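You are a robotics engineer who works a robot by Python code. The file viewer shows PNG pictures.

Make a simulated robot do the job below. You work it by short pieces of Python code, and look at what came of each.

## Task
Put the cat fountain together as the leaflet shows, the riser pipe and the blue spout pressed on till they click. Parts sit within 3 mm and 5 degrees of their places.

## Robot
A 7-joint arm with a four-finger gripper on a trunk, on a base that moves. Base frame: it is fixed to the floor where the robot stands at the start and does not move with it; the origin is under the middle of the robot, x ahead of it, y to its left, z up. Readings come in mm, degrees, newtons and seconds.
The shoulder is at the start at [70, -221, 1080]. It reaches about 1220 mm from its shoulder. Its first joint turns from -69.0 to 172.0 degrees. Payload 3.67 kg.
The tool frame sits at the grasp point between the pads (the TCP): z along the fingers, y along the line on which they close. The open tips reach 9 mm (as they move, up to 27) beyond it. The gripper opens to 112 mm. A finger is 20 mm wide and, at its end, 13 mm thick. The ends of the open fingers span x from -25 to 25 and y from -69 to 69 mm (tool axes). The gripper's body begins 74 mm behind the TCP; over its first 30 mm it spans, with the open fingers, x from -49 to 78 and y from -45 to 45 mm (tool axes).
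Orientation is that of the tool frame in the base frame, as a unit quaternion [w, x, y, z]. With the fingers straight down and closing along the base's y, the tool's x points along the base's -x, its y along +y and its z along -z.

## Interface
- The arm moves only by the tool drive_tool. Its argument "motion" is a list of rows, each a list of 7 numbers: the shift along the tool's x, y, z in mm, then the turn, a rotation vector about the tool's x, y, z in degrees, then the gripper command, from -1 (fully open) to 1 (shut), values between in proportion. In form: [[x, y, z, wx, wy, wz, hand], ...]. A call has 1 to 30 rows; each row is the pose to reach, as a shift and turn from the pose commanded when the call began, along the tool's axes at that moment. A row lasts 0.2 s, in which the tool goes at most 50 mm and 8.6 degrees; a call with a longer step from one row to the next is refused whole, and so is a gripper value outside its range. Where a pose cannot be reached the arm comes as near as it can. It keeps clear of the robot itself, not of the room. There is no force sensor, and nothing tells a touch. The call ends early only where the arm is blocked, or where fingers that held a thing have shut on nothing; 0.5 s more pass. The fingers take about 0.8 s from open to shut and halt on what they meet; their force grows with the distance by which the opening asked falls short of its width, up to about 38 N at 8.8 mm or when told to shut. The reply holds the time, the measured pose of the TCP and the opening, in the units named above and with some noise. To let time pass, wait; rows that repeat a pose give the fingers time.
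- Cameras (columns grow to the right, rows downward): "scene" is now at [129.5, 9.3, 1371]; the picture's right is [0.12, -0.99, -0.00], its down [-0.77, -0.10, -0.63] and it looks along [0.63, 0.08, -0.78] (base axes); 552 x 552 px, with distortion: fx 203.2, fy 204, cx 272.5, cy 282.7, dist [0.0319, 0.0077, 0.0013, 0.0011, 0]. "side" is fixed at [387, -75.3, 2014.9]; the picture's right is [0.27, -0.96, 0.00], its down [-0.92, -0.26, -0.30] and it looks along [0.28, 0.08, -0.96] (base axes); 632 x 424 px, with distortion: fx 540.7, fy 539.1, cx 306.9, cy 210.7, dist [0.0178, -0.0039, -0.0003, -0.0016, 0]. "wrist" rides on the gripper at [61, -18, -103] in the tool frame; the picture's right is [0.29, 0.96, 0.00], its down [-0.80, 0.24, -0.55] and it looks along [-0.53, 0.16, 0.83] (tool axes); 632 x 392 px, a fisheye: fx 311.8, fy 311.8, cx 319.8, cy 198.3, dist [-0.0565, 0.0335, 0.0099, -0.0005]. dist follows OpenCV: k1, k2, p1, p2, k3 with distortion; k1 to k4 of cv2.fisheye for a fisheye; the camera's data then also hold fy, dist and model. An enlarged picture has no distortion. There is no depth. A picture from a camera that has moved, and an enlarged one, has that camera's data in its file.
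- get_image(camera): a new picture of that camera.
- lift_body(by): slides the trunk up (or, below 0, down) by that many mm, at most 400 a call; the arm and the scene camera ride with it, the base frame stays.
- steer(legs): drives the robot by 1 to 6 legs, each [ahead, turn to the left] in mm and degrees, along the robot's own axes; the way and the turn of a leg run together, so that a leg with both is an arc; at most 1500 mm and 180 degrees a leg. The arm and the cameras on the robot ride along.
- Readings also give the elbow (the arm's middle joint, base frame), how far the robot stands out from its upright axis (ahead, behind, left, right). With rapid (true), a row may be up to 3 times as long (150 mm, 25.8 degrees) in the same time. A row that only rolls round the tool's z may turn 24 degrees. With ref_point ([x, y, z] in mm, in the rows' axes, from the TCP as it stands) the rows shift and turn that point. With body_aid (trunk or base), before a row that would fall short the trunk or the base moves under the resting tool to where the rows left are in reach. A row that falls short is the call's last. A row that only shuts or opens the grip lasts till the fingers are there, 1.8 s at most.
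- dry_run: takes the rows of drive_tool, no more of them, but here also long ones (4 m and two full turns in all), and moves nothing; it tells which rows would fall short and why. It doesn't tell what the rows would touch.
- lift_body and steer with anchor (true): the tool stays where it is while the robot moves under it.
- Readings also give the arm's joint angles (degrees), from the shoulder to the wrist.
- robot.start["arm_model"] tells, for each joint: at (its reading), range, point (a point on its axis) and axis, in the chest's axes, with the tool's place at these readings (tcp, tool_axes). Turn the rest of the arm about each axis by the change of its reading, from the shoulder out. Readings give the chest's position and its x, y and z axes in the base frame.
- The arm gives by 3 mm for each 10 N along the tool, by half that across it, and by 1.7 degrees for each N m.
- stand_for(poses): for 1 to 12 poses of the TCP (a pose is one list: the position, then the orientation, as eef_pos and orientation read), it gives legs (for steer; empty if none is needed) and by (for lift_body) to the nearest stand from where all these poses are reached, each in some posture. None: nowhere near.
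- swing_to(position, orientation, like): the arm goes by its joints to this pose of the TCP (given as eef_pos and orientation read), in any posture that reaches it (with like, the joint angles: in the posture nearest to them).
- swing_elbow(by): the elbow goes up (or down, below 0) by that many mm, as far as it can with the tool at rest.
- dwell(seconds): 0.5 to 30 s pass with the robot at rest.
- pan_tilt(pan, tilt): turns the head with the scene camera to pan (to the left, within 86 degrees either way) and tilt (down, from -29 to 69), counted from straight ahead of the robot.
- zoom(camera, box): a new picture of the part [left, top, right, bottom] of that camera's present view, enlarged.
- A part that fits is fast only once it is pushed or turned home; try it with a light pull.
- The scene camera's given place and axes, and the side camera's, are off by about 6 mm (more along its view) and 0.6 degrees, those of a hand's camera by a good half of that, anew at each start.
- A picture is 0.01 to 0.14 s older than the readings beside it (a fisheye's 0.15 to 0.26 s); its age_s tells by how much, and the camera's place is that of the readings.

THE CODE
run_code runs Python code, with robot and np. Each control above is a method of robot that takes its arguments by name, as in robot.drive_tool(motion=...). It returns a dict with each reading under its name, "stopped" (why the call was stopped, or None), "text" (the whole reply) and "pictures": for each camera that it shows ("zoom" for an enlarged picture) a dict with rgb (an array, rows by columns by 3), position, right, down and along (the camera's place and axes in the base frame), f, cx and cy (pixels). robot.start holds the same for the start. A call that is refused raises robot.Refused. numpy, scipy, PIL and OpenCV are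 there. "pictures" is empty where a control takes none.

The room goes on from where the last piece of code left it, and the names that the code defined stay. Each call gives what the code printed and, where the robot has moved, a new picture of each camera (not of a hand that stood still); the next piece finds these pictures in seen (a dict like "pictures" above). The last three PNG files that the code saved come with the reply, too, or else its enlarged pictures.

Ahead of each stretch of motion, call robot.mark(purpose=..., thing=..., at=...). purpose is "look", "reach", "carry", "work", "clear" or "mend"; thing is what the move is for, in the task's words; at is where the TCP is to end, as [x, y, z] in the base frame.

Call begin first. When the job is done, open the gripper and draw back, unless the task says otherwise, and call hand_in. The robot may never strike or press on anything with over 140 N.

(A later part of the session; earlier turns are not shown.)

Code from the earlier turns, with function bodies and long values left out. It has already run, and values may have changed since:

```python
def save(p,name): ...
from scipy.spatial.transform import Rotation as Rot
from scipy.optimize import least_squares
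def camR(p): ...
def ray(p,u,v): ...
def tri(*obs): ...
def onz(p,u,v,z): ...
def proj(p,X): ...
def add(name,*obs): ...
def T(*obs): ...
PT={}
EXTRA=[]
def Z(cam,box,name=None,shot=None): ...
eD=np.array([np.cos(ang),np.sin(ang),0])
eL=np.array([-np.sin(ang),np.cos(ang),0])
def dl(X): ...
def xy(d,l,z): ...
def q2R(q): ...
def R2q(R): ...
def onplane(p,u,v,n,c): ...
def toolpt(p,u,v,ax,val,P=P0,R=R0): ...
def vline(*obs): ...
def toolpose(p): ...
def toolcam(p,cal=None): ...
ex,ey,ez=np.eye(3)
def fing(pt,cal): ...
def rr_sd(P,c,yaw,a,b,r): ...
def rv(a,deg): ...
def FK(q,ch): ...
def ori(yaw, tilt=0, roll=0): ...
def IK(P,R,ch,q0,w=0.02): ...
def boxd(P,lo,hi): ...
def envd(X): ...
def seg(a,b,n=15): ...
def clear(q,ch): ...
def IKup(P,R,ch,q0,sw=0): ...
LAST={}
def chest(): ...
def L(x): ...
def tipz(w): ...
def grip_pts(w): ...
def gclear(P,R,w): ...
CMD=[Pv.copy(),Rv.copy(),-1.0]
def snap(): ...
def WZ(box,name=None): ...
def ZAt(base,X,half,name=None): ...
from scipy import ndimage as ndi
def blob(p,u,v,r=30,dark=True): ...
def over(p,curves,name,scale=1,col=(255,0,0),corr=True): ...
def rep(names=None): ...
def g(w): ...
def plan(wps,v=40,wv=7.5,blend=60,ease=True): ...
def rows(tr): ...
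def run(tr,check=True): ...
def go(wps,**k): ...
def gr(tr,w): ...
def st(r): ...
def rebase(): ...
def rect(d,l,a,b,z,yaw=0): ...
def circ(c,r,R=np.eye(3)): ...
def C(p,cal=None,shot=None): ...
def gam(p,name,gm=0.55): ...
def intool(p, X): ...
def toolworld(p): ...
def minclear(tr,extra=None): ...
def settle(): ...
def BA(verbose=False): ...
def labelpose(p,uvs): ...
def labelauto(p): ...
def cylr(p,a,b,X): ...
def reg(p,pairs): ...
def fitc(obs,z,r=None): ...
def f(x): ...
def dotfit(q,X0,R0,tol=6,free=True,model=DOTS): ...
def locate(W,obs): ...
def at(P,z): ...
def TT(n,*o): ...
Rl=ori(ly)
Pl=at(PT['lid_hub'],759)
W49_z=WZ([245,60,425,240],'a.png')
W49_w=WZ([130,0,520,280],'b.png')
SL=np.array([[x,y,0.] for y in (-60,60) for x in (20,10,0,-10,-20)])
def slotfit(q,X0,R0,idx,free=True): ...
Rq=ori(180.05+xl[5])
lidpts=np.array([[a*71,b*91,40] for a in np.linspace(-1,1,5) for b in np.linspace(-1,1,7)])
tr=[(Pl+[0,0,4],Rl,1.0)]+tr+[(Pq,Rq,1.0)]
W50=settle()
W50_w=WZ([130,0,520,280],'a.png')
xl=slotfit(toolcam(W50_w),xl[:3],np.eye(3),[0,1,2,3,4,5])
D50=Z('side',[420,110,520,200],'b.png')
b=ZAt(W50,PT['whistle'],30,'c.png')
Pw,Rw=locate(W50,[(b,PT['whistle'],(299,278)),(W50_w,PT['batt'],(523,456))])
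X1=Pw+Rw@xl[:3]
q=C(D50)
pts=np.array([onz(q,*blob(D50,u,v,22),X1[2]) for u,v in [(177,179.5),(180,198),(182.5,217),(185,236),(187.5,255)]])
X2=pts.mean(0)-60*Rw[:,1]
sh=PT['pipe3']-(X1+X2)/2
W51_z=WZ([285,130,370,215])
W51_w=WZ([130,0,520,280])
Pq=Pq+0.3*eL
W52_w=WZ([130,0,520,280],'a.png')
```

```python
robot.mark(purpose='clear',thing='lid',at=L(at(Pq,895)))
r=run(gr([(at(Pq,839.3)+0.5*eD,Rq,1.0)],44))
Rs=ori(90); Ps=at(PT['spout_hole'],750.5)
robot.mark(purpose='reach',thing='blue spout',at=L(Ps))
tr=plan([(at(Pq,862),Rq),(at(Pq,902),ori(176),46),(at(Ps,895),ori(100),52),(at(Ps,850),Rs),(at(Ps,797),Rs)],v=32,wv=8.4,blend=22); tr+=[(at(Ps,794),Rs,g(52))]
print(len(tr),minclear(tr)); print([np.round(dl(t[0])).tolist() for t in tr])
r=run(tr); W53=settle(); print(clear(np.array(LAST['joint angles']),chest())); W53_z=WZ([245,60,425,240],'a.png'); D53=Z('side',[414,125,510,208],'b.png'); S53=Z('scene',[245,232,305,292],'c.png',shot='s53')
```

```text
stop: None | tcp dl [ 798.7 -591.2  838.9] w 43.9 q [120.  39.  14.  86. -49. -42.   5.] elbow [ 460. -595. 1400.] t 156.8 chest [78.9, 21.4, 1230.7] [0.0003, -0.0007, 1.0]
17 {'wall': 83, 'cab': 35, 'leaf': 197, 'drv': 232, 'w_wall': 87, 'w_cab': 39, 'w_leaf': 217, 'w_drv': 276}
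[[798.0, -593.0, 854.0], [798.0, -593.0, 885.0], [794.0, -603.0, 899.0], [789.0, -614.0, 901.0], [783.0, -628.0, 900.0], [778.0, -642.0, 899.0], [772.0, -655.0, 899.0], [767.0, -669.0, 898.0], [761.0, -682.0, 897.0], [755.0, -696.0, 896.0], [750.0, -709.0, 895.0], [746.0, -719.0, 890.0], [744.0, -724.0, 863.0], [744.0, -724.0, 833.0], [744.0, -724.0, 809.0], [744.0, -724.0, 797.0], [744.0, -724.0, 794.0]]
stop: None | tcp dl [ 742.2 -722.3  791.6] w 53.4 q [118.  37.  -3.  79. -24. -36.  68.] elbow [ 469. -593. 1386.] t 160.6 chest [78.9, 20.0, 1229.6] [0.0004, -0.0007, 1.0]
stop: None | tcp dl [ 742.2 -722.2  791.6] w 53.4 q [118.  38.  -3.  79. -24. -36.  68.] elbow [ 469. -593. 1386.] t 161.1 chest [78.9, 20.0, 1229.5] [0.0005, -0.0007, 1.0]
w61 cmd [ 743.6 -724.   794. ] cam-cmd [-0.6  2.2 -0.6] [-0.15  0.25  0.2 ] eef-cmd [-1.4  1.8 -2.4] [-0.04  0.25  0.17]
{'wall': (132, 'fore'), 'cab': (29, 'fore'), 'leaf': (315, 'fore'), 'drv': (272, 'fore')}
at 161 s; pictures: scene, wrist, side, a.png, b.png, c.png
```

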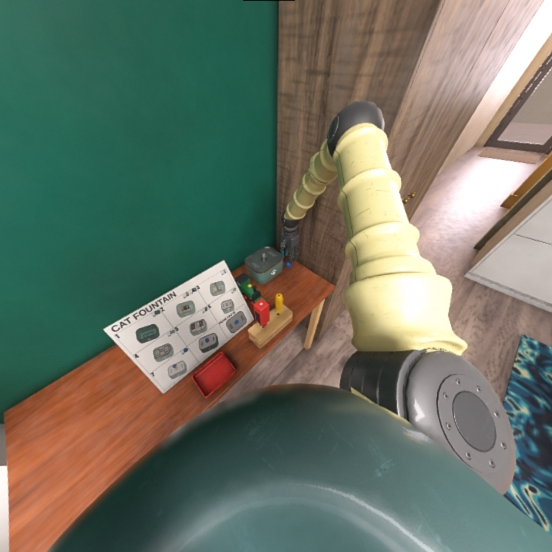

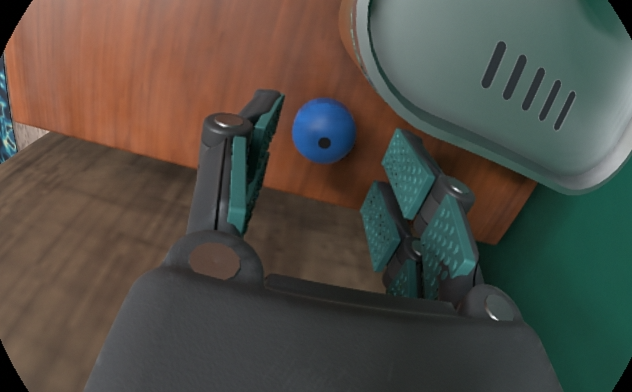

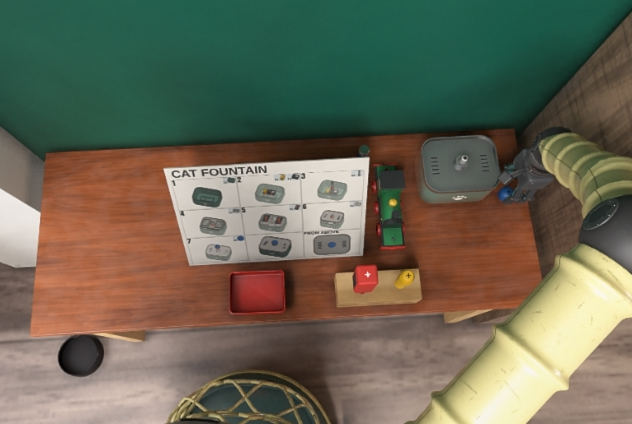

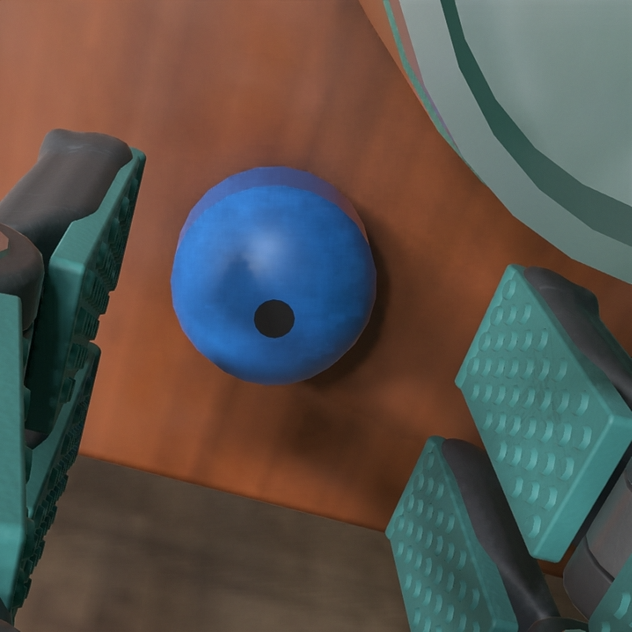

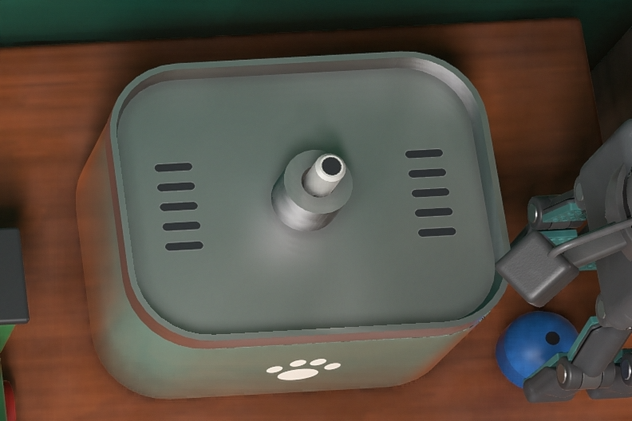

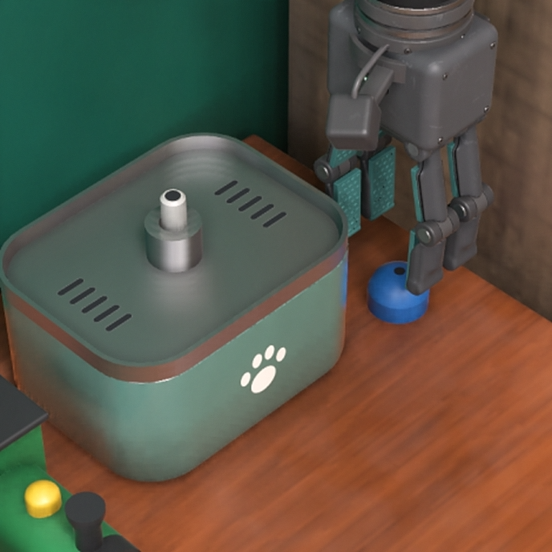

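```python
W53_s=WZ([470,30,590,140])
add('spout_hole',(W53_z,*blob(W53_z,274,318,30)),(S53,*blob(S53,399,271,8))); add('paw',(S53,*blob(S53,263,379,20,False)))
add('pipe4',(D53,*blob(D53,331,166,13)),(S53,*blob(S53,173,196,11)))
for n,d,s in [('LB',(173,167),(70,287)),('LF',(184,246),(119,322)),('RB',(424,153),(225,188)),('RF',(437,232),(275,220))]:
    add('ls'+n,(D53,*blob(D53,*d,24)),(S53,*blob(S53,*s,16)))
EXTRA.append(lambda pt,cal:np.array([(pt['pipe4'][2]-pt['pipe3'][2])/.2]))
BA()
for n in ('lsRB','lsRF'):
    uv=proj(C(W53_s),PT[n])[0]; gi=np.asarray(W53_s['rgb']).astype(float)[...,1]; lab,k=ndi.label(ndi.gaussian_filter(gi,1)<0.7*np.median(gi)); cs=np.array(ndi.center_of_mass(lab>0,lab,range(1,k+1)))[:,::-1]; c=cs[np.argmin(np.linalg.norm(cs-uv,axis=1))]; print(uv,c); add(n,(W53_s,*c))
W53_s['sig']=2; BA(); rep(['spout_hole','pipe4','lsLB','lsLF','lsRB','lsRF','paw'])
print(intool(W53,PT['spout_hole']))
CMD[0]=toolworld(W53)[0].copy(); Ps=at(PT['spout_hole'],PT['spout_hole'][2]+7)
tr=plan([(Ps+[0,0,28],Rs),(Ps,Rs)],v=15,blend=8); tr+=[tr[-1]]
r=run(tr); W54=snap(); W54_z=WZ([245,60,425,240],'a.png'); S54=Z('scene',[272,240,312,280],'c.png',shot='s54')
```

```text
cost 62.49961612168371 230
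{'scene': array([-1.4 ,  1.31, 10.42, -0.13, -0.49,  0.17]), 'side': array([-0.4 ,  1.76,  1.46, -0.41,  0.2 ,  0.28]), 'wrist': array([-3.16,  1.5 , -4.92,  0.02, -0.  , -0.16]), 'stA': array([ 0.61,  1.03, -0.01,  0.  ,  0.  , -0.08]), 'stB': array([-0.47,  0.84,  0.14, -0.  , -0.01, -0.04])}
{'w0': array([-0.1 ,  0.05, -0.04,  0.09,  0.03, -0.02]), 'w1': array([-0.51,  0.08,  0.98,  0.05,  0.03,  0.01]), 'w2': array([ 1.04,  0.  ,  0.1 ,  0.04, -0.07, -0.06]), 'w6': array([-0.68, -2.38,  1.23, -0.14, -0.08, -0.11]), 'w7': array([ 0.07,  0.73,  0.63,  0.03,  0.  , -0.08]), 'w9': array([-0.63,  0.25,  3.52, -0.06,  0.05,  0.06]), 'w16': array([ 0.07,  0.73, -0.74,  0.03,  0.01,  0.03]), 'w12': array([-0.9 , -0.01, -0.66, -0.02,  0.03,  0.07]), 'w28': array([ 0.11,  0.  ,  0.6 , -0.02, -0.01,  0.07]), 'w27': array([ 1.63,  0.41,  0.81,  0.03, -0.03, -0.04]), 'w35': array([ 0.16,  0.36,  0.06,  0.03, -0.  , -0.  ]), 'w36': array([ 0.41, -0.45,  1.08, -0.  , -0.02, -0.01]), 'w39': array([ 0.24, -0.4 , -1.37, -0.09, -0.01,  0.04]), 'w56': array([-0.32, -1.  , -0.21, -0.04,  0.03, -0.02]), 'w54': array([-0.07,  0.59, -0.11,  0.01,  0.  ,  0.01]), 'w58': array([-0.33, -0.28,  0.05, -0.  , -0.01,  0.07]), 'w61': array([ 0.2 ,  0.4 , -0.08,  0.02, -0.01,  0.01])}
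[390.77 428.16] [387.68 428.02]
[114.81 320.2 ] [113.82 321.66]
cost 62.56569749715146 234
{'scene': array([-1.43,  1.27, 10.44, -0.13, -0.49,  0.17]), 'side': array([-0.44,  1.71,  1.46, -0.42,  0.21,  0.28]), 'wrist': array([-3.16,  1.5 , -4.93,  0.02, -0.  , -0.15]), 'stA': array([ 0.62,  1.02, -0.01,  0.  ,  0.  , -0.08]), 'stB': array([-0.46,  0.84,  0.14, -0.  , -0.01, -0.04])}
{'w0': array([-0.09,  0.05, -0.04,  0.09,  0.03, -0.02]), 'w1': array([-0.51,  0.09,  0.98,  0.06,  0.03,  0.01]), 'w2': array([ 1.04, -0.  ,  0.08,  0.04, -0.07, -0.06]), 'w6': array([-0.66, -2.39,  1.22, -0.14, -0.08, -0.11]), 'w7': array([ 0.09,  0.72,  0.59,  0.03,  0.01, -0.08]), 'w9': array([-0.62,  0.25,  3.51, -0.06,  0.05,  0.06]), 'w16': array([ 0.06,  0.73, -0.75,  0.03,  0.01,  0.03]), 'w12': array([-0.9 , -0.01, -0.67, -0.02,  0.03,  0.07]), 'w28': array([ 0.12, -0.  ,  0.6 , -0.02, -0.01,  0.07]), 'w27': array([ 1.62,  0.42,  0.81,  0.03, -0.03, -0.04]), 'w35': array([ 0.17,  0.36,  0.05,  0.03, -0.  , -0.  ]), 'w36': array([ 0.41, -0.45,  1.07, -0.  , -0.02, -0.01]), 'w39': array([ 0.25, -0.39, -1.38, -0.09, -0.01,  0.04]), 'w56': array([-0.32, -1.  , -0.22, -0.04,  0.02, -0.02]), 'w54': array([-0.09,  0.59, -0.12,  0.01,  0.  ,  0.01]), 'w58': array([-0.33, -0.28,  0.05, -0.  , -0.01,  0.07]), 'w61': array([ 0.19,  0.4 , -0.01,  0.02, -0.01,  0.  ])}
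spout_hole [ 743.4 -724.1  743.9] [1.0, 1.0, 0.2, 0.3, 1.1, 0.9, 0.2, 0.4, 0.6, 0.2, 0.1, 0.3]
pipe4 [ 798.2 -592.6  848.6] [0.0, 0.1]
lsLB [ 818.1 -531.5  807.6] [0.1, 0.1]
lsLF [ 778.2 -531.7  807.5] [0.1, 0.1]
lsRB [ 818.  -651.2  807.9] [0.1, 0.2, 0.3]
lsRF [ 778.1 -651.3  808.1] [0.2, 0.3, 0.2]
paw [ 728.1 -592.8  755.8] [0.4, 0.7, 0.4, 0.5, 0.1, 0.5]
[-2.59  0.22 49.48]
stop: None | tcp dl [ 743.3 -725.1  750.4] w 53.4 q [112.  38.  -1.  76. -23. -34.  67.] elbow [ 481. -593. 1350.] t 162.5 chest [79.0, 20.0, 1229.6] [0.0005, -0.0007, 1.0]
w62 cmd [ 743.4 -724.1  750.9] cam-cmd [-0.5 -0.1 -0.5] [-0.01  0.35  0.14] eef-cmd [-0.  -0.9 -0.5] [-0.04  0.25  0.17]
at 163 s; pictures: scene, wrist, side, a.png, c.png
```

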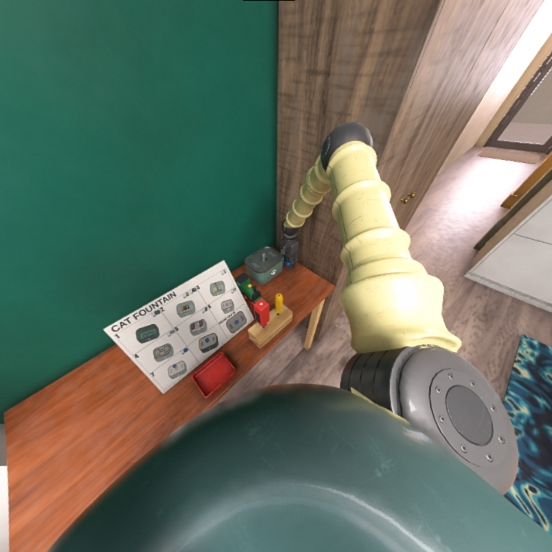

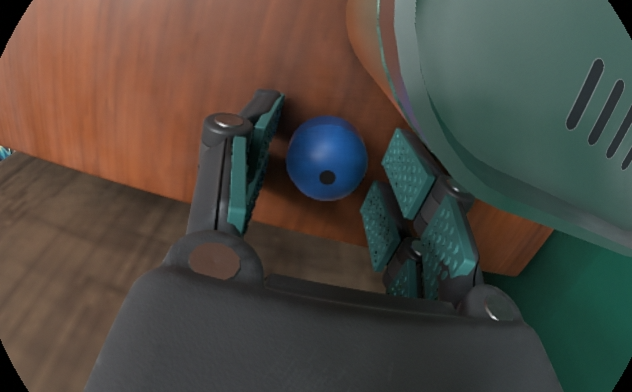

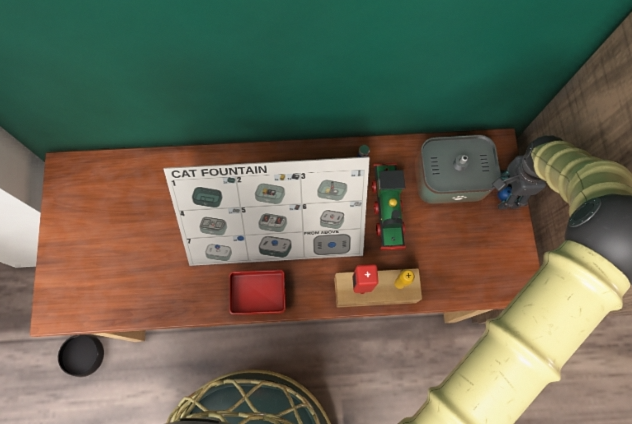

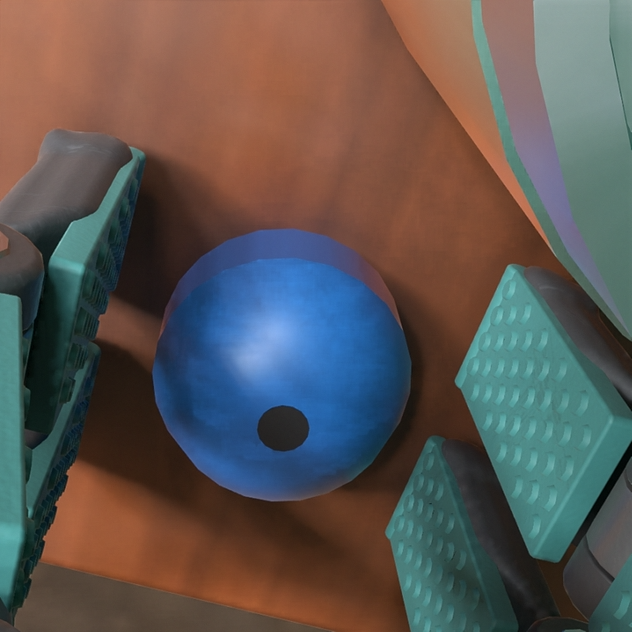

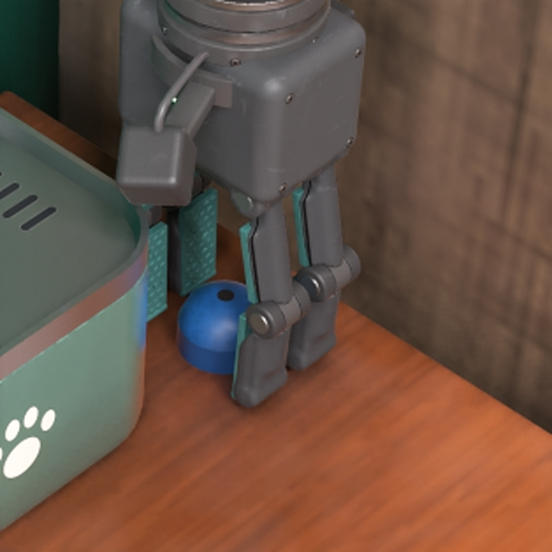

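```python
def holepos(p,z=6.5):
    im=ndi.gaussian_filter(np.asarray(p['rgb']).astype(float),(1,1,0)); m=((im[...,2]-im[...,0])<22)[370:490,225:345]; lab,k=ndi.label(m); best=None
    for i in range(1,k+1):
        mm=lab==i
        if 1000<mm.sum()<3200: best=mm
    cy,cx=ndi.center_of_mass(best); return onplane(toolcam(p),cx+225,cy+370,ez,z),int(best.sum())
print(holepos(W54_z))
r=run(gr(gr([],0),0)); W55=snap(); W55_z=WZ([245,60,425,240],'a.png'); print(holepos(W55_z))
robot.mark(purpose='carry',thing='blue spout',at=L(at(PT['pipe4'],868)))
r=run([(Ps+[0,0,z],Rs,1.0) for z in (4,12,22,28)]); W56=snap(); W56_z=WZ([245,60,425,240],'b.png'); print(holepos(W56_z))
```

```text
(array([0.19, 0.07, 6.5 ]), 1666)
stop: None | tcp dl [ 743.6 -724.1  749.3] w 36.4 q [112.  38.  -1.  76. -23. -34.  67.] elbow [ 474. -598. 1353.] t 163.5 chest [79.0, 20.0, 1229.5] [0.0005, -0.0007, 1.0]
w63 cmd [ 743.4 -724.1  750.9] cam-cmd [-0.2 -1.2 -1.4] [-0.01  0.4   0.13] eef-cmd [ 0.3  0.  -1.6] [0.15 0.39 0.11]
(array([0.33, 0.08, 6.5 ]), 1712)
stop: None | tcp dl [ 745.7 -725.   776.8] w 36.4 q [116.  37.  -2.  78. -23. -35.  67.] elbow [ 475. -591. 1374.] t 164.8 chest [79.0, 19.8, 1229.5] [0.0006, -0.0009, 1.0]
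w64 cmd [ 743.4 -724.1  778.9] cam-cmd [-0.1  0.1 -2.3] [0.03 0.3  0.21] eef-cmd [ 2.3 -0.9 -2.1] [0.12 0.23 0.17]
(array([0.34, 0.09, 6.5 ]), 1713)
at 165 s; pictures: scene, wrist, side, a.png, b.png
```

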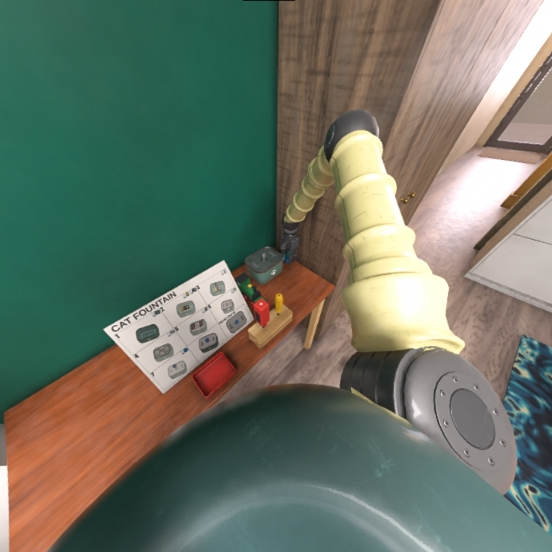

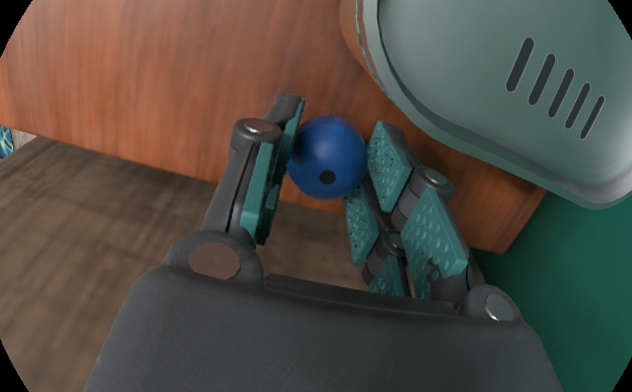

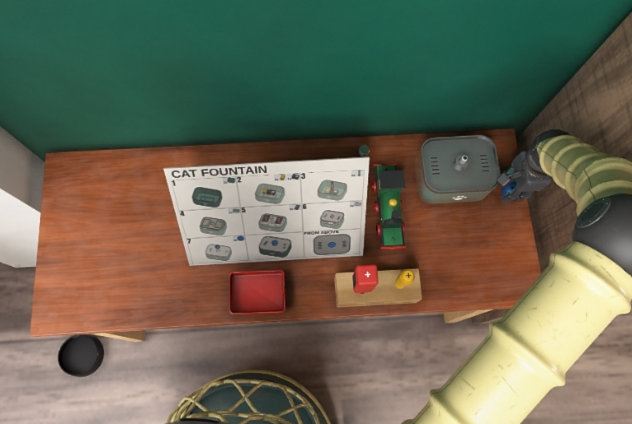

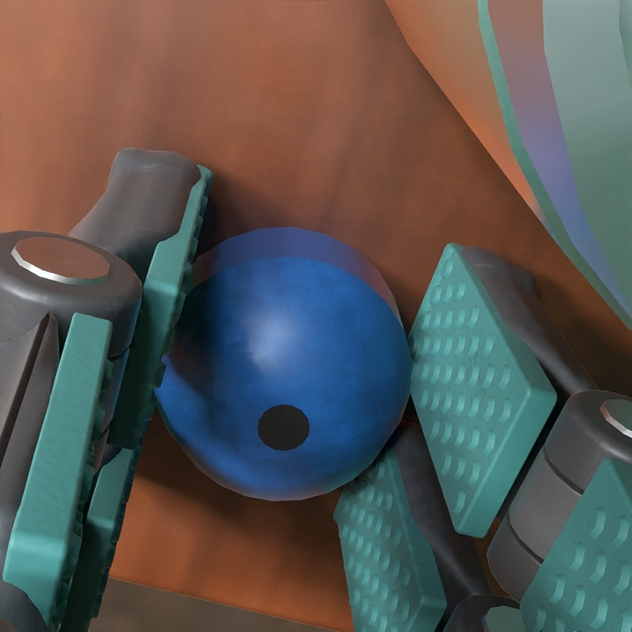

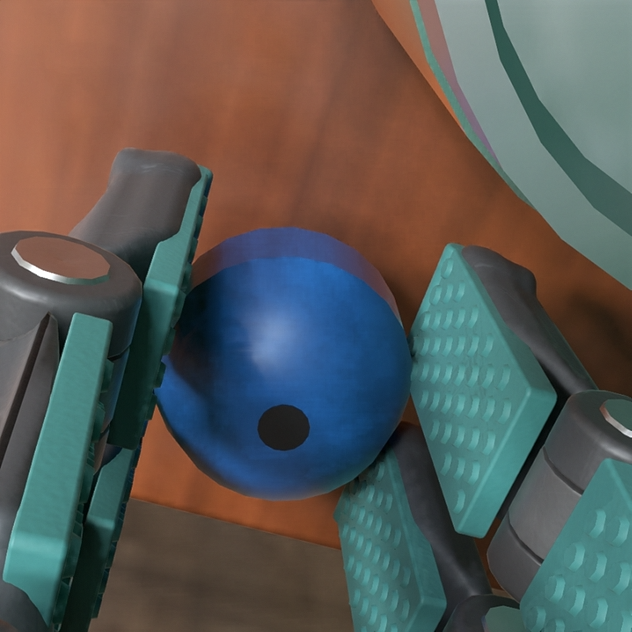

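```python
CMD[0]=CMD[0]-[0,0,1.5]
Rs2=rv(eL,-.25)@Rs; Pq=at(PT['pipe4'],885)-Rs@np.array([.3,.1,0])
tr=plan([(at(Ps,840)-2*eL,Rs),(at(Ps,905),Rs2),(at(Pq,908),Rs2),(Pq+[0,0,2],Rs2)],v=30,blend=30); tr+=[(Pq,Rs2,1.0)]
print([np.round(dl(t[0])).tolist() for t in tr])
r=run(tr); W57=settle(); W57_z=WZ([245,60,425,240]); print(holepos(W57_z)); W57_w=WZ([230,0,450,210],'a.png'); D57=Z('side',[430,125,500,185],'b.png'); S57=Z('scene',[247,236,283,272],'c.png',shot='s57')
print([proj(C(W57_w),PT[n]) for n in ('lsLB','lsLF')])
```

```text
[[743.0, -725.0, 791.0], [743.0, -725.0, 820.0], [743.0, -726.0, 848.0], [743.0, -725.0, 876.0], [748.0, -714.0, 901.0], [758.0, -689.0, 906.0], [769.0, -663.0, 906.0], [780.0, -637.0, 907.0], [791.0, -611.0, 907.0], [798.0, -593.0, 898.0], [798.0, -593.0, 887.0], [798.0, -593.0, 885.0]]
stop: None | tcp dl [ 798.4 -593.   885.5] w 36.4 q [126.  27.  -3.  88. -22. -37.  77.] elbow [ 497. -511. 1471.] t 167.6 chest [78.7, 21.7, 1231.5] [0.0003, -0.0004, 1.0]
stop: None | tcp dl [ 798.4 -593.2  885.5] w 36.4 q [126.  27.  -3.  87. -22. -37.  77.] elbow [ 497. -511. 1471.] t 168.1 chest [78.9, 21.6, 1231.4] [0.0004, -0.0005, 1.0]
w65 cmd [ 798.1 -592.9  885. ] cam-cmd [-0.1 -0.8  1.2] [0.08 0.15 0.18] eef-cmd [ 0.3 -0.3  0.5] [0.07 0.16 0.17]
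(array([0.33, 0.07, 6.5 ]), 1763)
[array([[428.16, 185.  ]]), array([[261.69, 124.55]])]
at 168 s; pictures: scene, wrist, side, a.png, b.png, c.png
```

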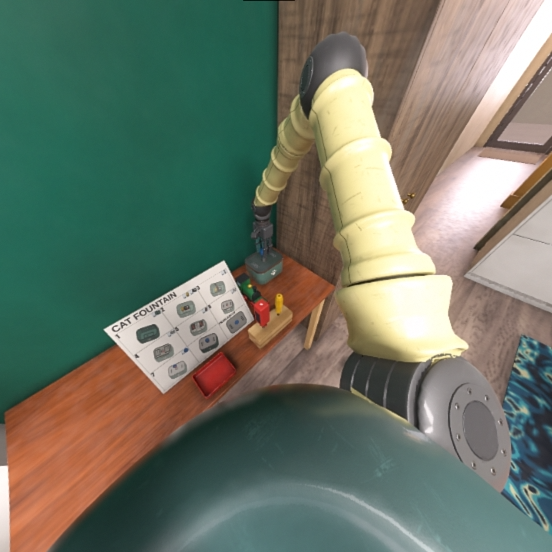

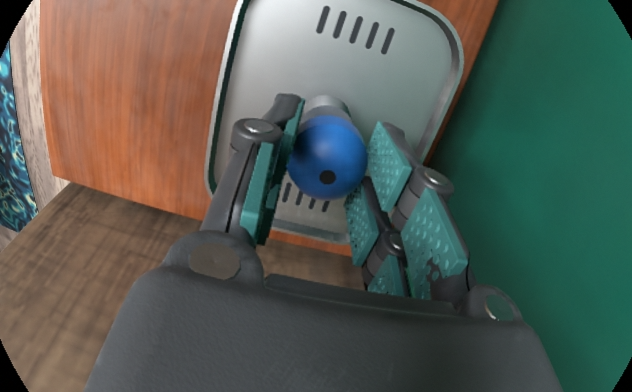

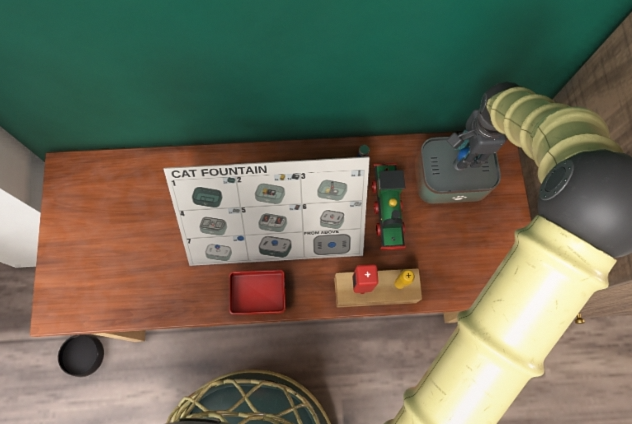

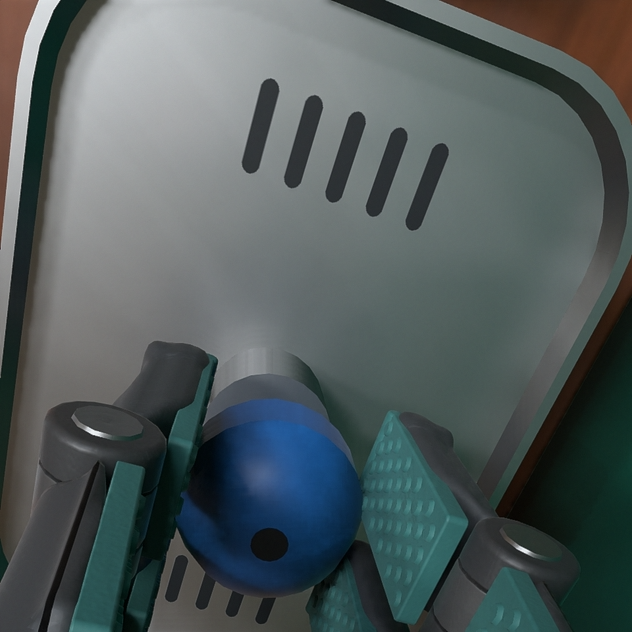

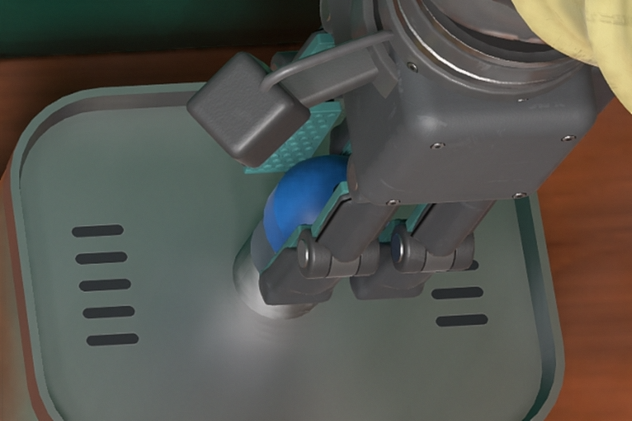

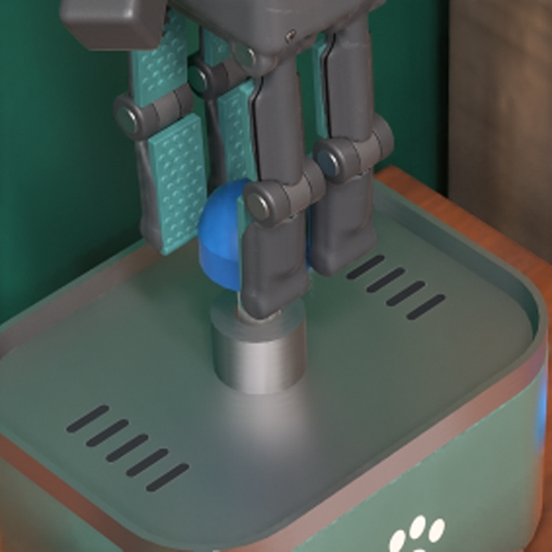

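```python
Pw,Rw=locate(W57,[(W57_w,PT['lsLB'],(427,186.5)),(W57_w,PT['lsLF'],(260.3,126))]); X=intool(W57,PT['pipe4']); print(X,dl(Pw))
CMD[0]=Pw.copy(); Pq=Pw+Rw@np.array([X[0]-.33,X[1]-.08,0]); print(dl(Pq))
robot.mark(purpose='work',thing='blue spout',at=L(at(Pq,864)))
r=run([(at(Pq,z),Rs2,1.0) for z in (884.5,882,879,876,873,870,867.5,866)]); W58=snap(); W58_z=WZ([245,60,425,240],'a.png'); print(holepos(W58_z)); S58=Z('scene',[247,236,283,272],'c.png',shot='s58')
```

```text
shot [ 0.04  0.31 -0.04  0.02 -0.    0.  ] res [-0.09 -0.14  0.22  0.  ]
[ 0.75  0.   37.59] [ 798.17 -593.44  886.19]
[ 798.09 -593.02  886.19]
stop: None | tcp dl [ 798.8 -594.5  867.3] w 36.4 q [124.  27.  -2.  87. -21. -36.  77.] elbow [ 497. -512. 1459.] t 170.0 chest [78.2, 21.7, 1231.5] [-0.0002, -0.0005, 1.0]
w66 cmd [ 798.1 -593.   866. ] cam-cmd [-0.1 -1.   2.4] [0.04 0.26 0.27] eef-cmd [ 0.7 -1.5  1.3] [-0.    0.25  0.17]
(array([0.33, 0.07, 6.5 ]), 1757)
at 170 s; pictures: scene, wrist, side, a.png, c.png
```

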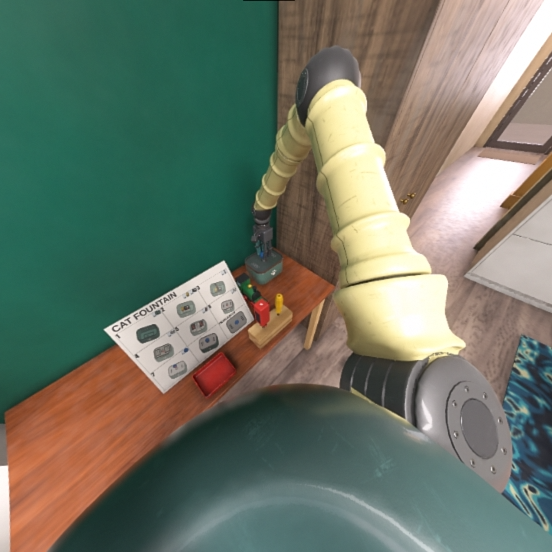

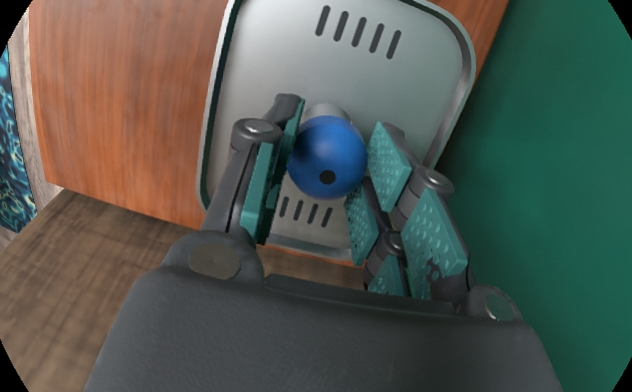

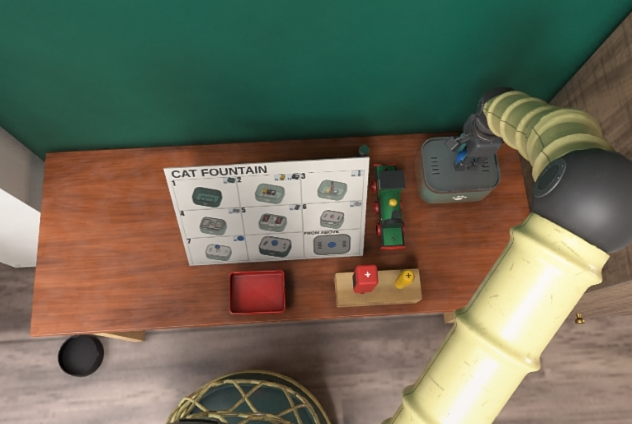

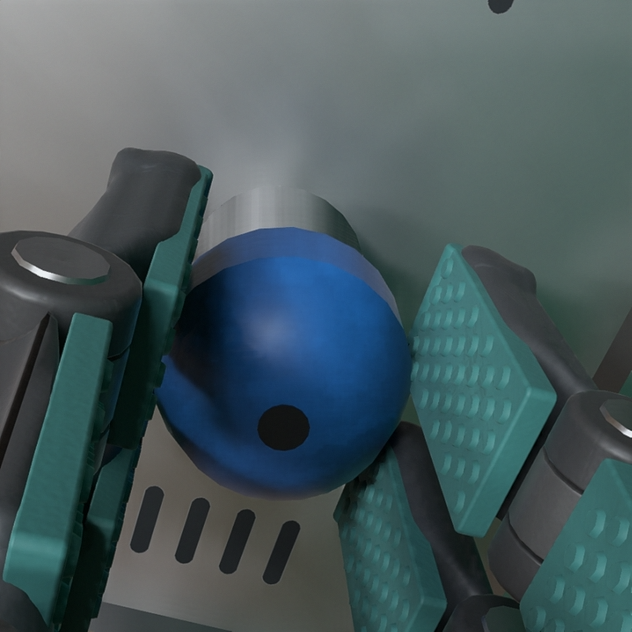

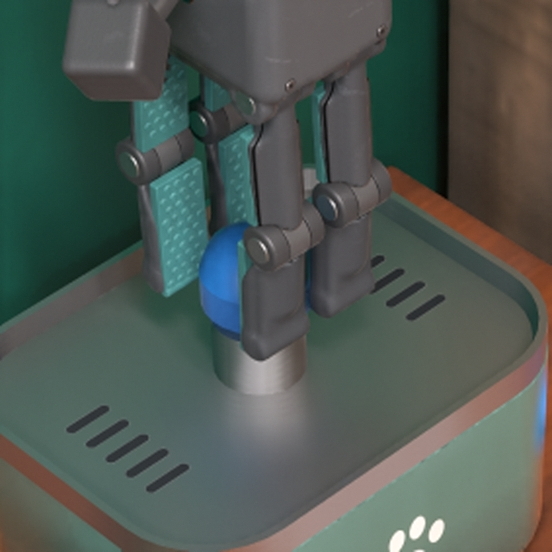

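```python
def lidz():
    p=WZ([230,0,450,240]); x=slotfit(toolcam(p),np.array([1.5,0,LAST['eef_pos'][2]-807]),rv(ez,-90),[5,6,7,8,9],free=False); return x
print(lidz())
r=run([(at(Pq,z),Rs2,1.0) for z in (863.5,861,858.5,857,857)]); W59=snap(); W59_z=WZ([245,60,425,240],'a.png'); print(holepos(W59_z)); print(lidz()); S59=Z('scene',[247,236,283,272],'c.png',shot='s59')
```

```text
res [ 0.   0.  -0.1  0.1  0.  -0.2  0.   0.  -0.   0.  -0.   0. ]
[ 1.21 -0.29 61.62 -0.    0.    0.11]
stop: None | tcp dl [ 799.3 -593.4  868.1] w 36.2 q [124.  26.  -2.  86. -21. -36.  77.] elbow [ 499. -510. 1455.] t 171.1 chest [76.2, 21.6, 1230.6] [-0.0017, 0.0003, 1.0]
w67 cmd [ 798.1 -593.   857. ] cam-cmd [ 1.   0.5 10.2] [-0.06  0.01  0.15] eef-cmd [ 1.2 -0.4 11.1] [-0.05 -0.07  0.11]
(array([0.17, 0.3 , 6.5 ]), 1748)
res [ 0.1 -0.  -0.1  0.  -0.  -0.1 -0.   0.1  0.1 -0.  -0.   0. ]
[ 0.78 -1.06 61.43 -0.    0.    0.06]
at 171 s; pictures: scene, wrist, side, a.png, c.png
```

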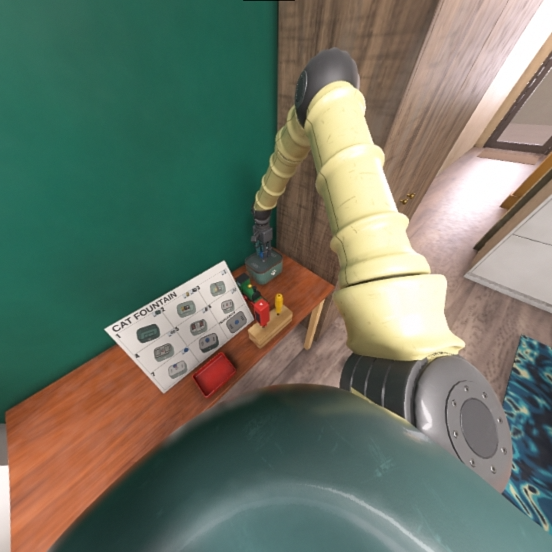

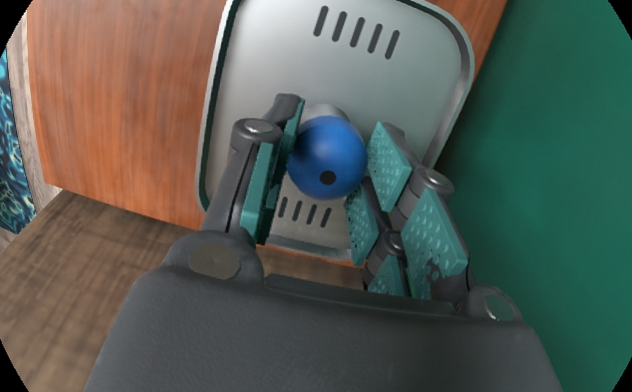

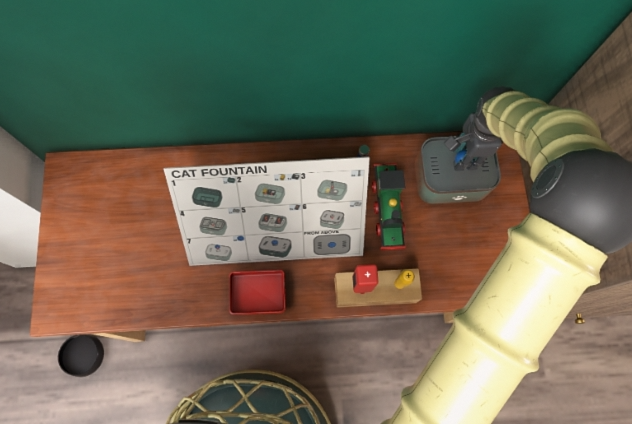

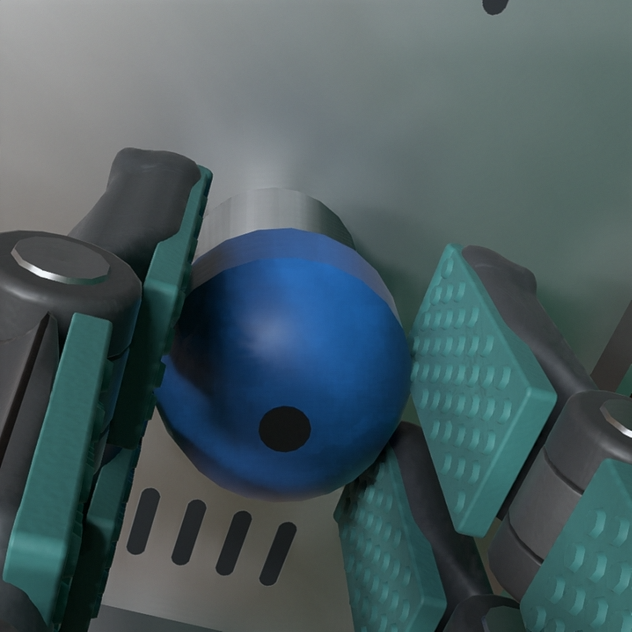

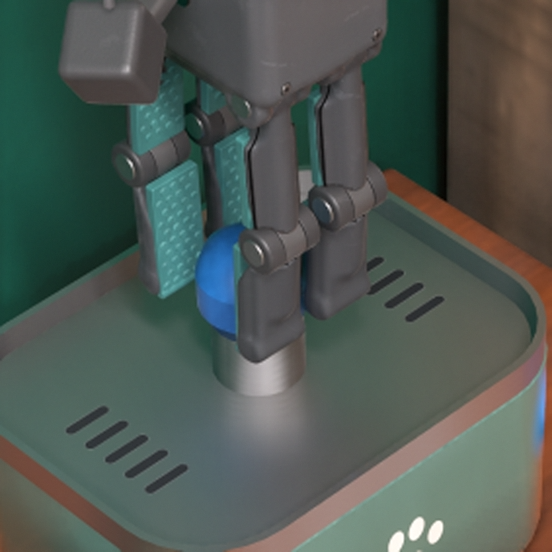

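```python
def lidside():
    p=Z('side',[425,150,500,205]); out=[]
    for n in ('lsLB','lsLF','lsRF'):
        uv=proj(C(p),PT[n])[0]; u,v=int(uv[0]),int(uv[1]); s=np.asarray(p['rgb']).astype(float)[max(v-12,0):v+13,u-34:u+35,1]; bg=np.percentile(s,75); lo=np.percentile(s,8); w=np.clip((bg-s)/(bg-lo)*2-.5,0,1); cy,cx=ndi.center_of_mass(w); out+=[cx+u-34-uv[0],cy+max(v-12,0)-uv[1]]
    uv=proj(C(p),PT['paw'])[0]; out+=list(np.array(blob(p,*uv,34,False))-uv)
    return np.round(out,2)
print('side',lidside())
r=run([(at(Pq,z),Rs2,1.0) for z in (861,865.5,868.5,870.5,872,872.3)]); W60=settle(); W60_z=WZ([245,60,425,240],'a.png'); print(holepos(W60_z)); print(lidz()); print('side',lidside()); S60=Z('scene',[247,236,283,272],'c.png',shot='s60')
```

```text
side [ 0.56 -0.45  0.28 -0.62 -0.02 -0.18 -0.93  0.23]
stop: None | tcp dl [ 799.3 -593.7  869.6] w 36.2 q [124.  26.  -2.  87. -21. -36.  77.] elbow [ 500. -509. 1460.] t 172.6 chest [79.4, 20.3, 1230.9] [0.0008, -0.0007, 1.0]
stop: None | tcp dl [ 799.2 -593.6  869.6] w 36.2 q [124.  26.  -2.  87. -21. -36.  77.] elbow [ 498. -509. 1462.] t 173.1 chest [79.2, 20.3, 1230.9] [0.0007, -0.0007, 1.0]
w68 cmd [ 798.1 -593.   872.3] cam-cmd [ 1.1 -0.9 -2.8] [0.05 0.09 0.23] eef-cmd [ 1.2 -0.6 -2.7] [0.07 0.16 0.17]
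(array([0.09, 0.41, 6.5 ]), 1739)
res [ 0.1  0.  -0.1 -0.  -0.  -0.1  0.  -0.   0.   0.1 -0.   0. ]
[ 0.88 -0.61 63.77 -0.    0.    0.07]
side [ 2.25 -0.66  1.93 -0.84  1.72 -0.66 -0.86  0.23]
at 173 s; pictures: scene, wrist, side, a.png, c.png
```

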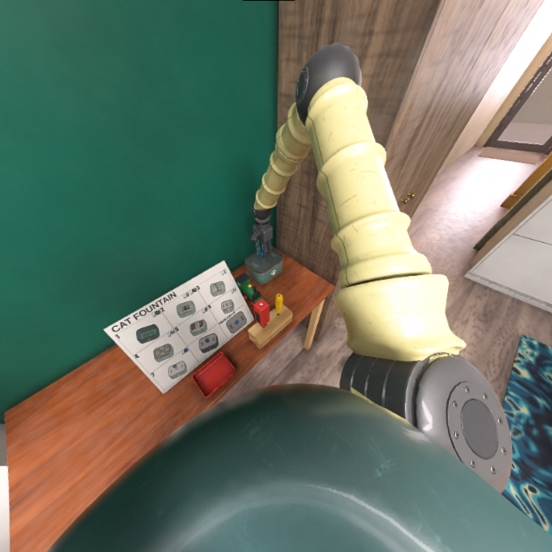

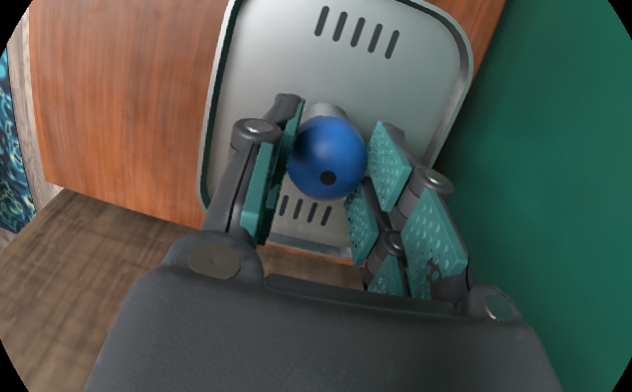

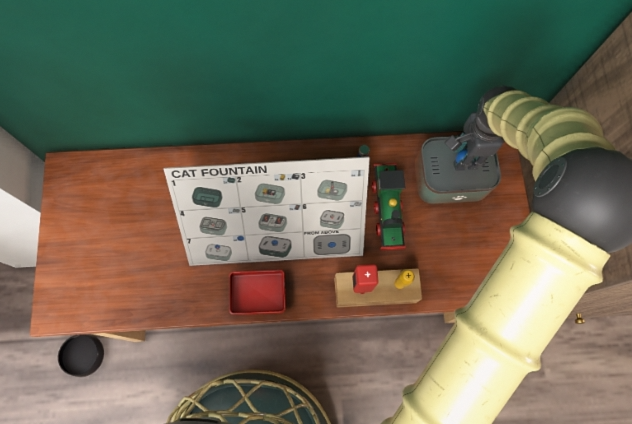

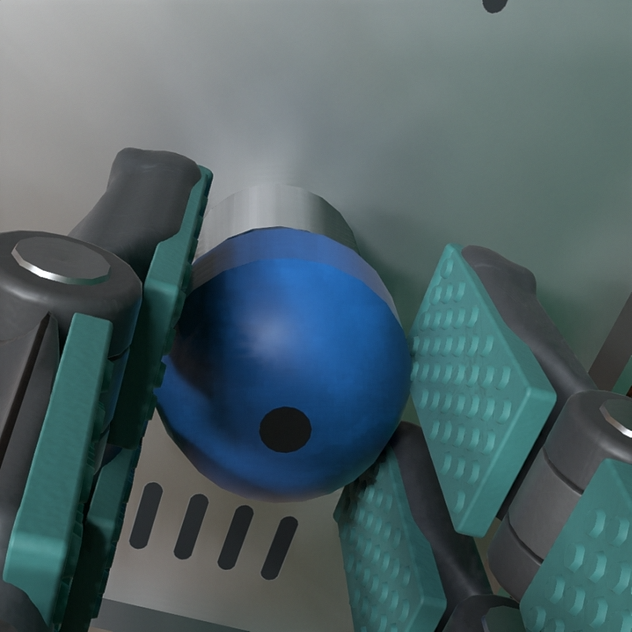

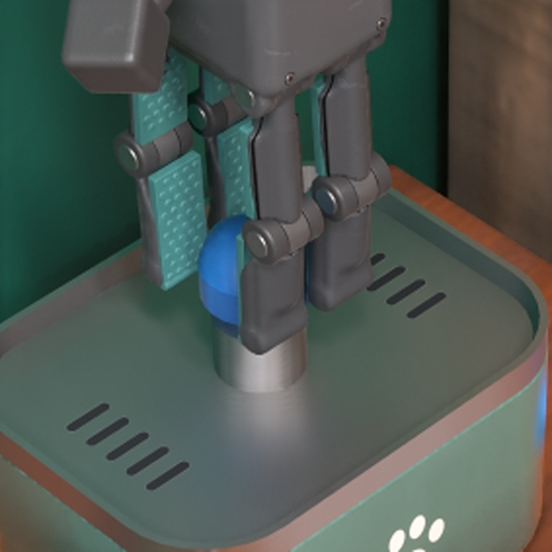

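```python
r=run([(at(Pq,z),Rs2,1.0) for z in (873.8,875.2,875.6)]); W61=settle(); W61_z=WZ([245,60,425,240],'a.png'); print(holepos(W61_z)); print(lidz()); print('side',lidside()); S61=Z('scene',[240,238,290,288],'c.png',shot='s61')
```

```text
stop: None | tcp dl [ 798.8 -594.1  874.2] w 36.2 q [124.  26.  -3.  87. -21. -36.  77.] elbow [ 499. -512. 1464.] t 174.0 chest [79.2, 20.3, 1230.9] [0.0006, -0.0007, 1.0]
stop: None | tcp dl [ 799.  -594.1  874. ] w 36.2 q [124.  26.  -3.  87. -21. -36.  77.] elbow [ 499. -512. 1464.] t 174.5 chest [79.2, 20.3, 1230.9] [0.0007, -0.0007, 1.0]
w69 cmd [ 798.1 -593.   875.6] cam-cmd [ 0.7  0.5 -0.7] [0.08 0.09 0.15] eef-cmd [ 0.9 -1.  -1.6] [0.07 0.16 0.17]
(array([0.09, 0.4 , 6.5 ]), 1730)
res [ 0.1  0.1 -0.1 -0.1 -0.  -0.1 -0.   0.   0.1  0.1 -0.   0. ]
[ 0.78 -0.47 64.32 -0.    0.    0.1 ]
side [ 2.99 -5.14  2.94 -5.49  4.42 -5.81 -0.9   0.23]
at 174 s; pictures: scene, wrist, side, a.png, c.png
```

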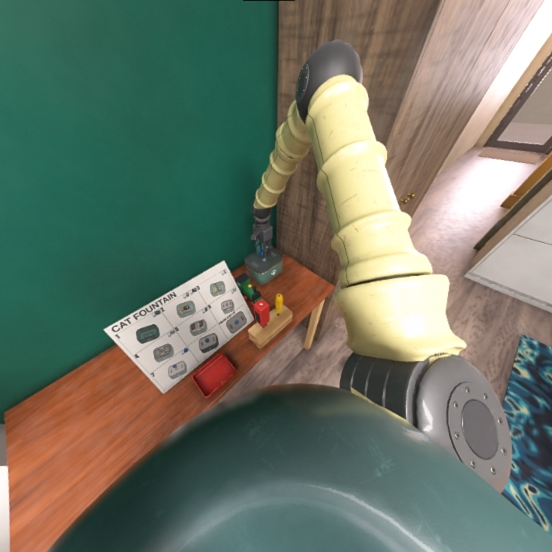

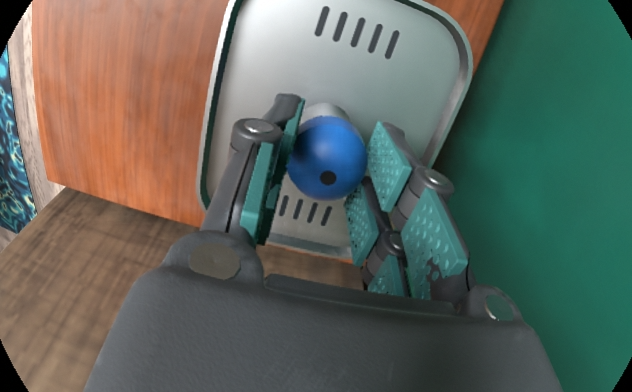

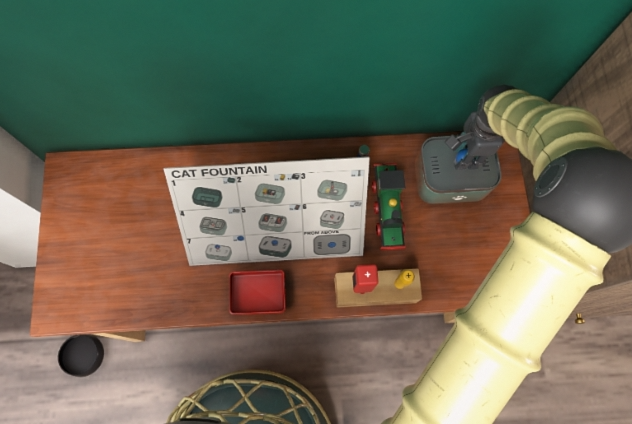

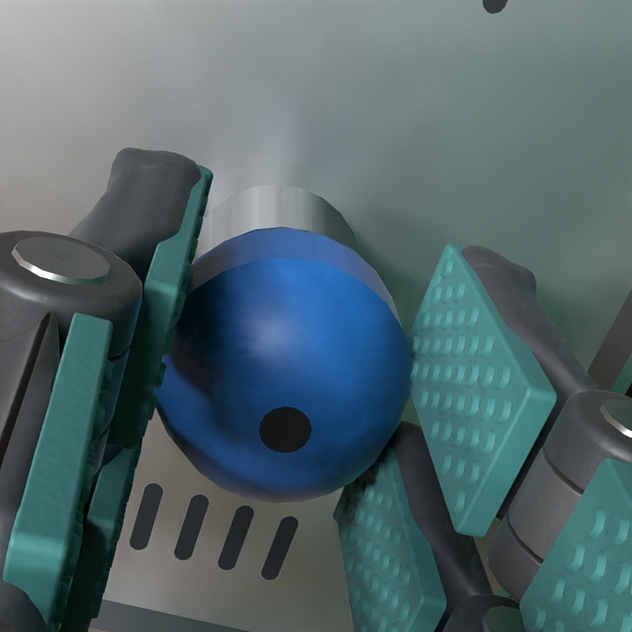

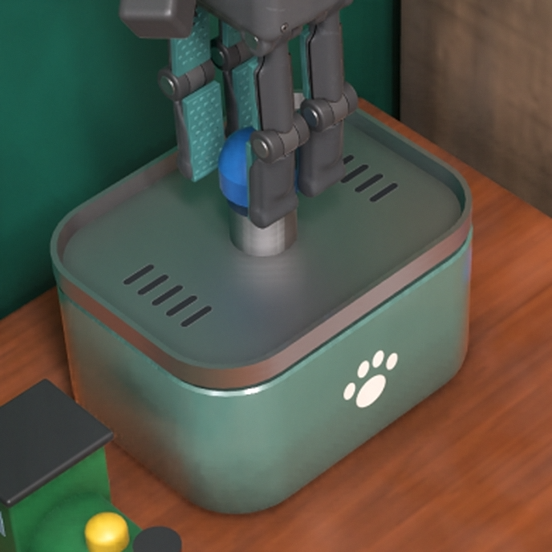

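```python
r=run([(at(Pq,z),Rs2,1.0) for z in (874,872,870,868,866.3,865.5)]); W62=settle(); W62_z=WZ([245,60,425,240],'a.png'); print(holepos(W62_z)); print(lidz()); print('side',lidside()); S62=Z('scene',[240,238,290,288],'c.png',shot='s62')
```

```text
stop: None | tcp dl [ 798.9 -592.4  867.2] w 36.2 q [124.  26.  -3.  87. -21. -36.  77.] elbow [ 504. -511. 1460.] t 175.8 chest [77.5, 20.6, 1229.8] [-0.0001, -0.0003, 1.0]
stop: None | tcp dl [ 798.7 -592.4  867.1] w 36.2 q [124.  26.  -3.  87. -21. -35.  77.] elbow [ 504. -511. 1460.] t 176.3 chest [77.6, 20.6, 1229.7] [-0.0001, -0.0004, 1.0]
w70 cmd [ 798.1 -593.   865.5] cam-cmd [0.7 1.5 2.8] [ 0.02 -0.12  0.2 ] eef-cmd [0.6 0.6 1.6] [ 0.04 -0.    0.17]
(array([0.09, 0.4 , 6.5 ]), 1737)
res [ 0.1  0.1 -0.1  0.  -0.  -0.2  0.  -0.  -0.   0.1 -0.   0. ]
[ 0.56 -0.6  61.59 -0.    0.    0.12]
side [ 0.22 -0.48 -0.08 -0.65 -0.35 -0.29 -0.87  0.22]
at 176 s; pictures: scene, wrist, side, a.png, c.png
```

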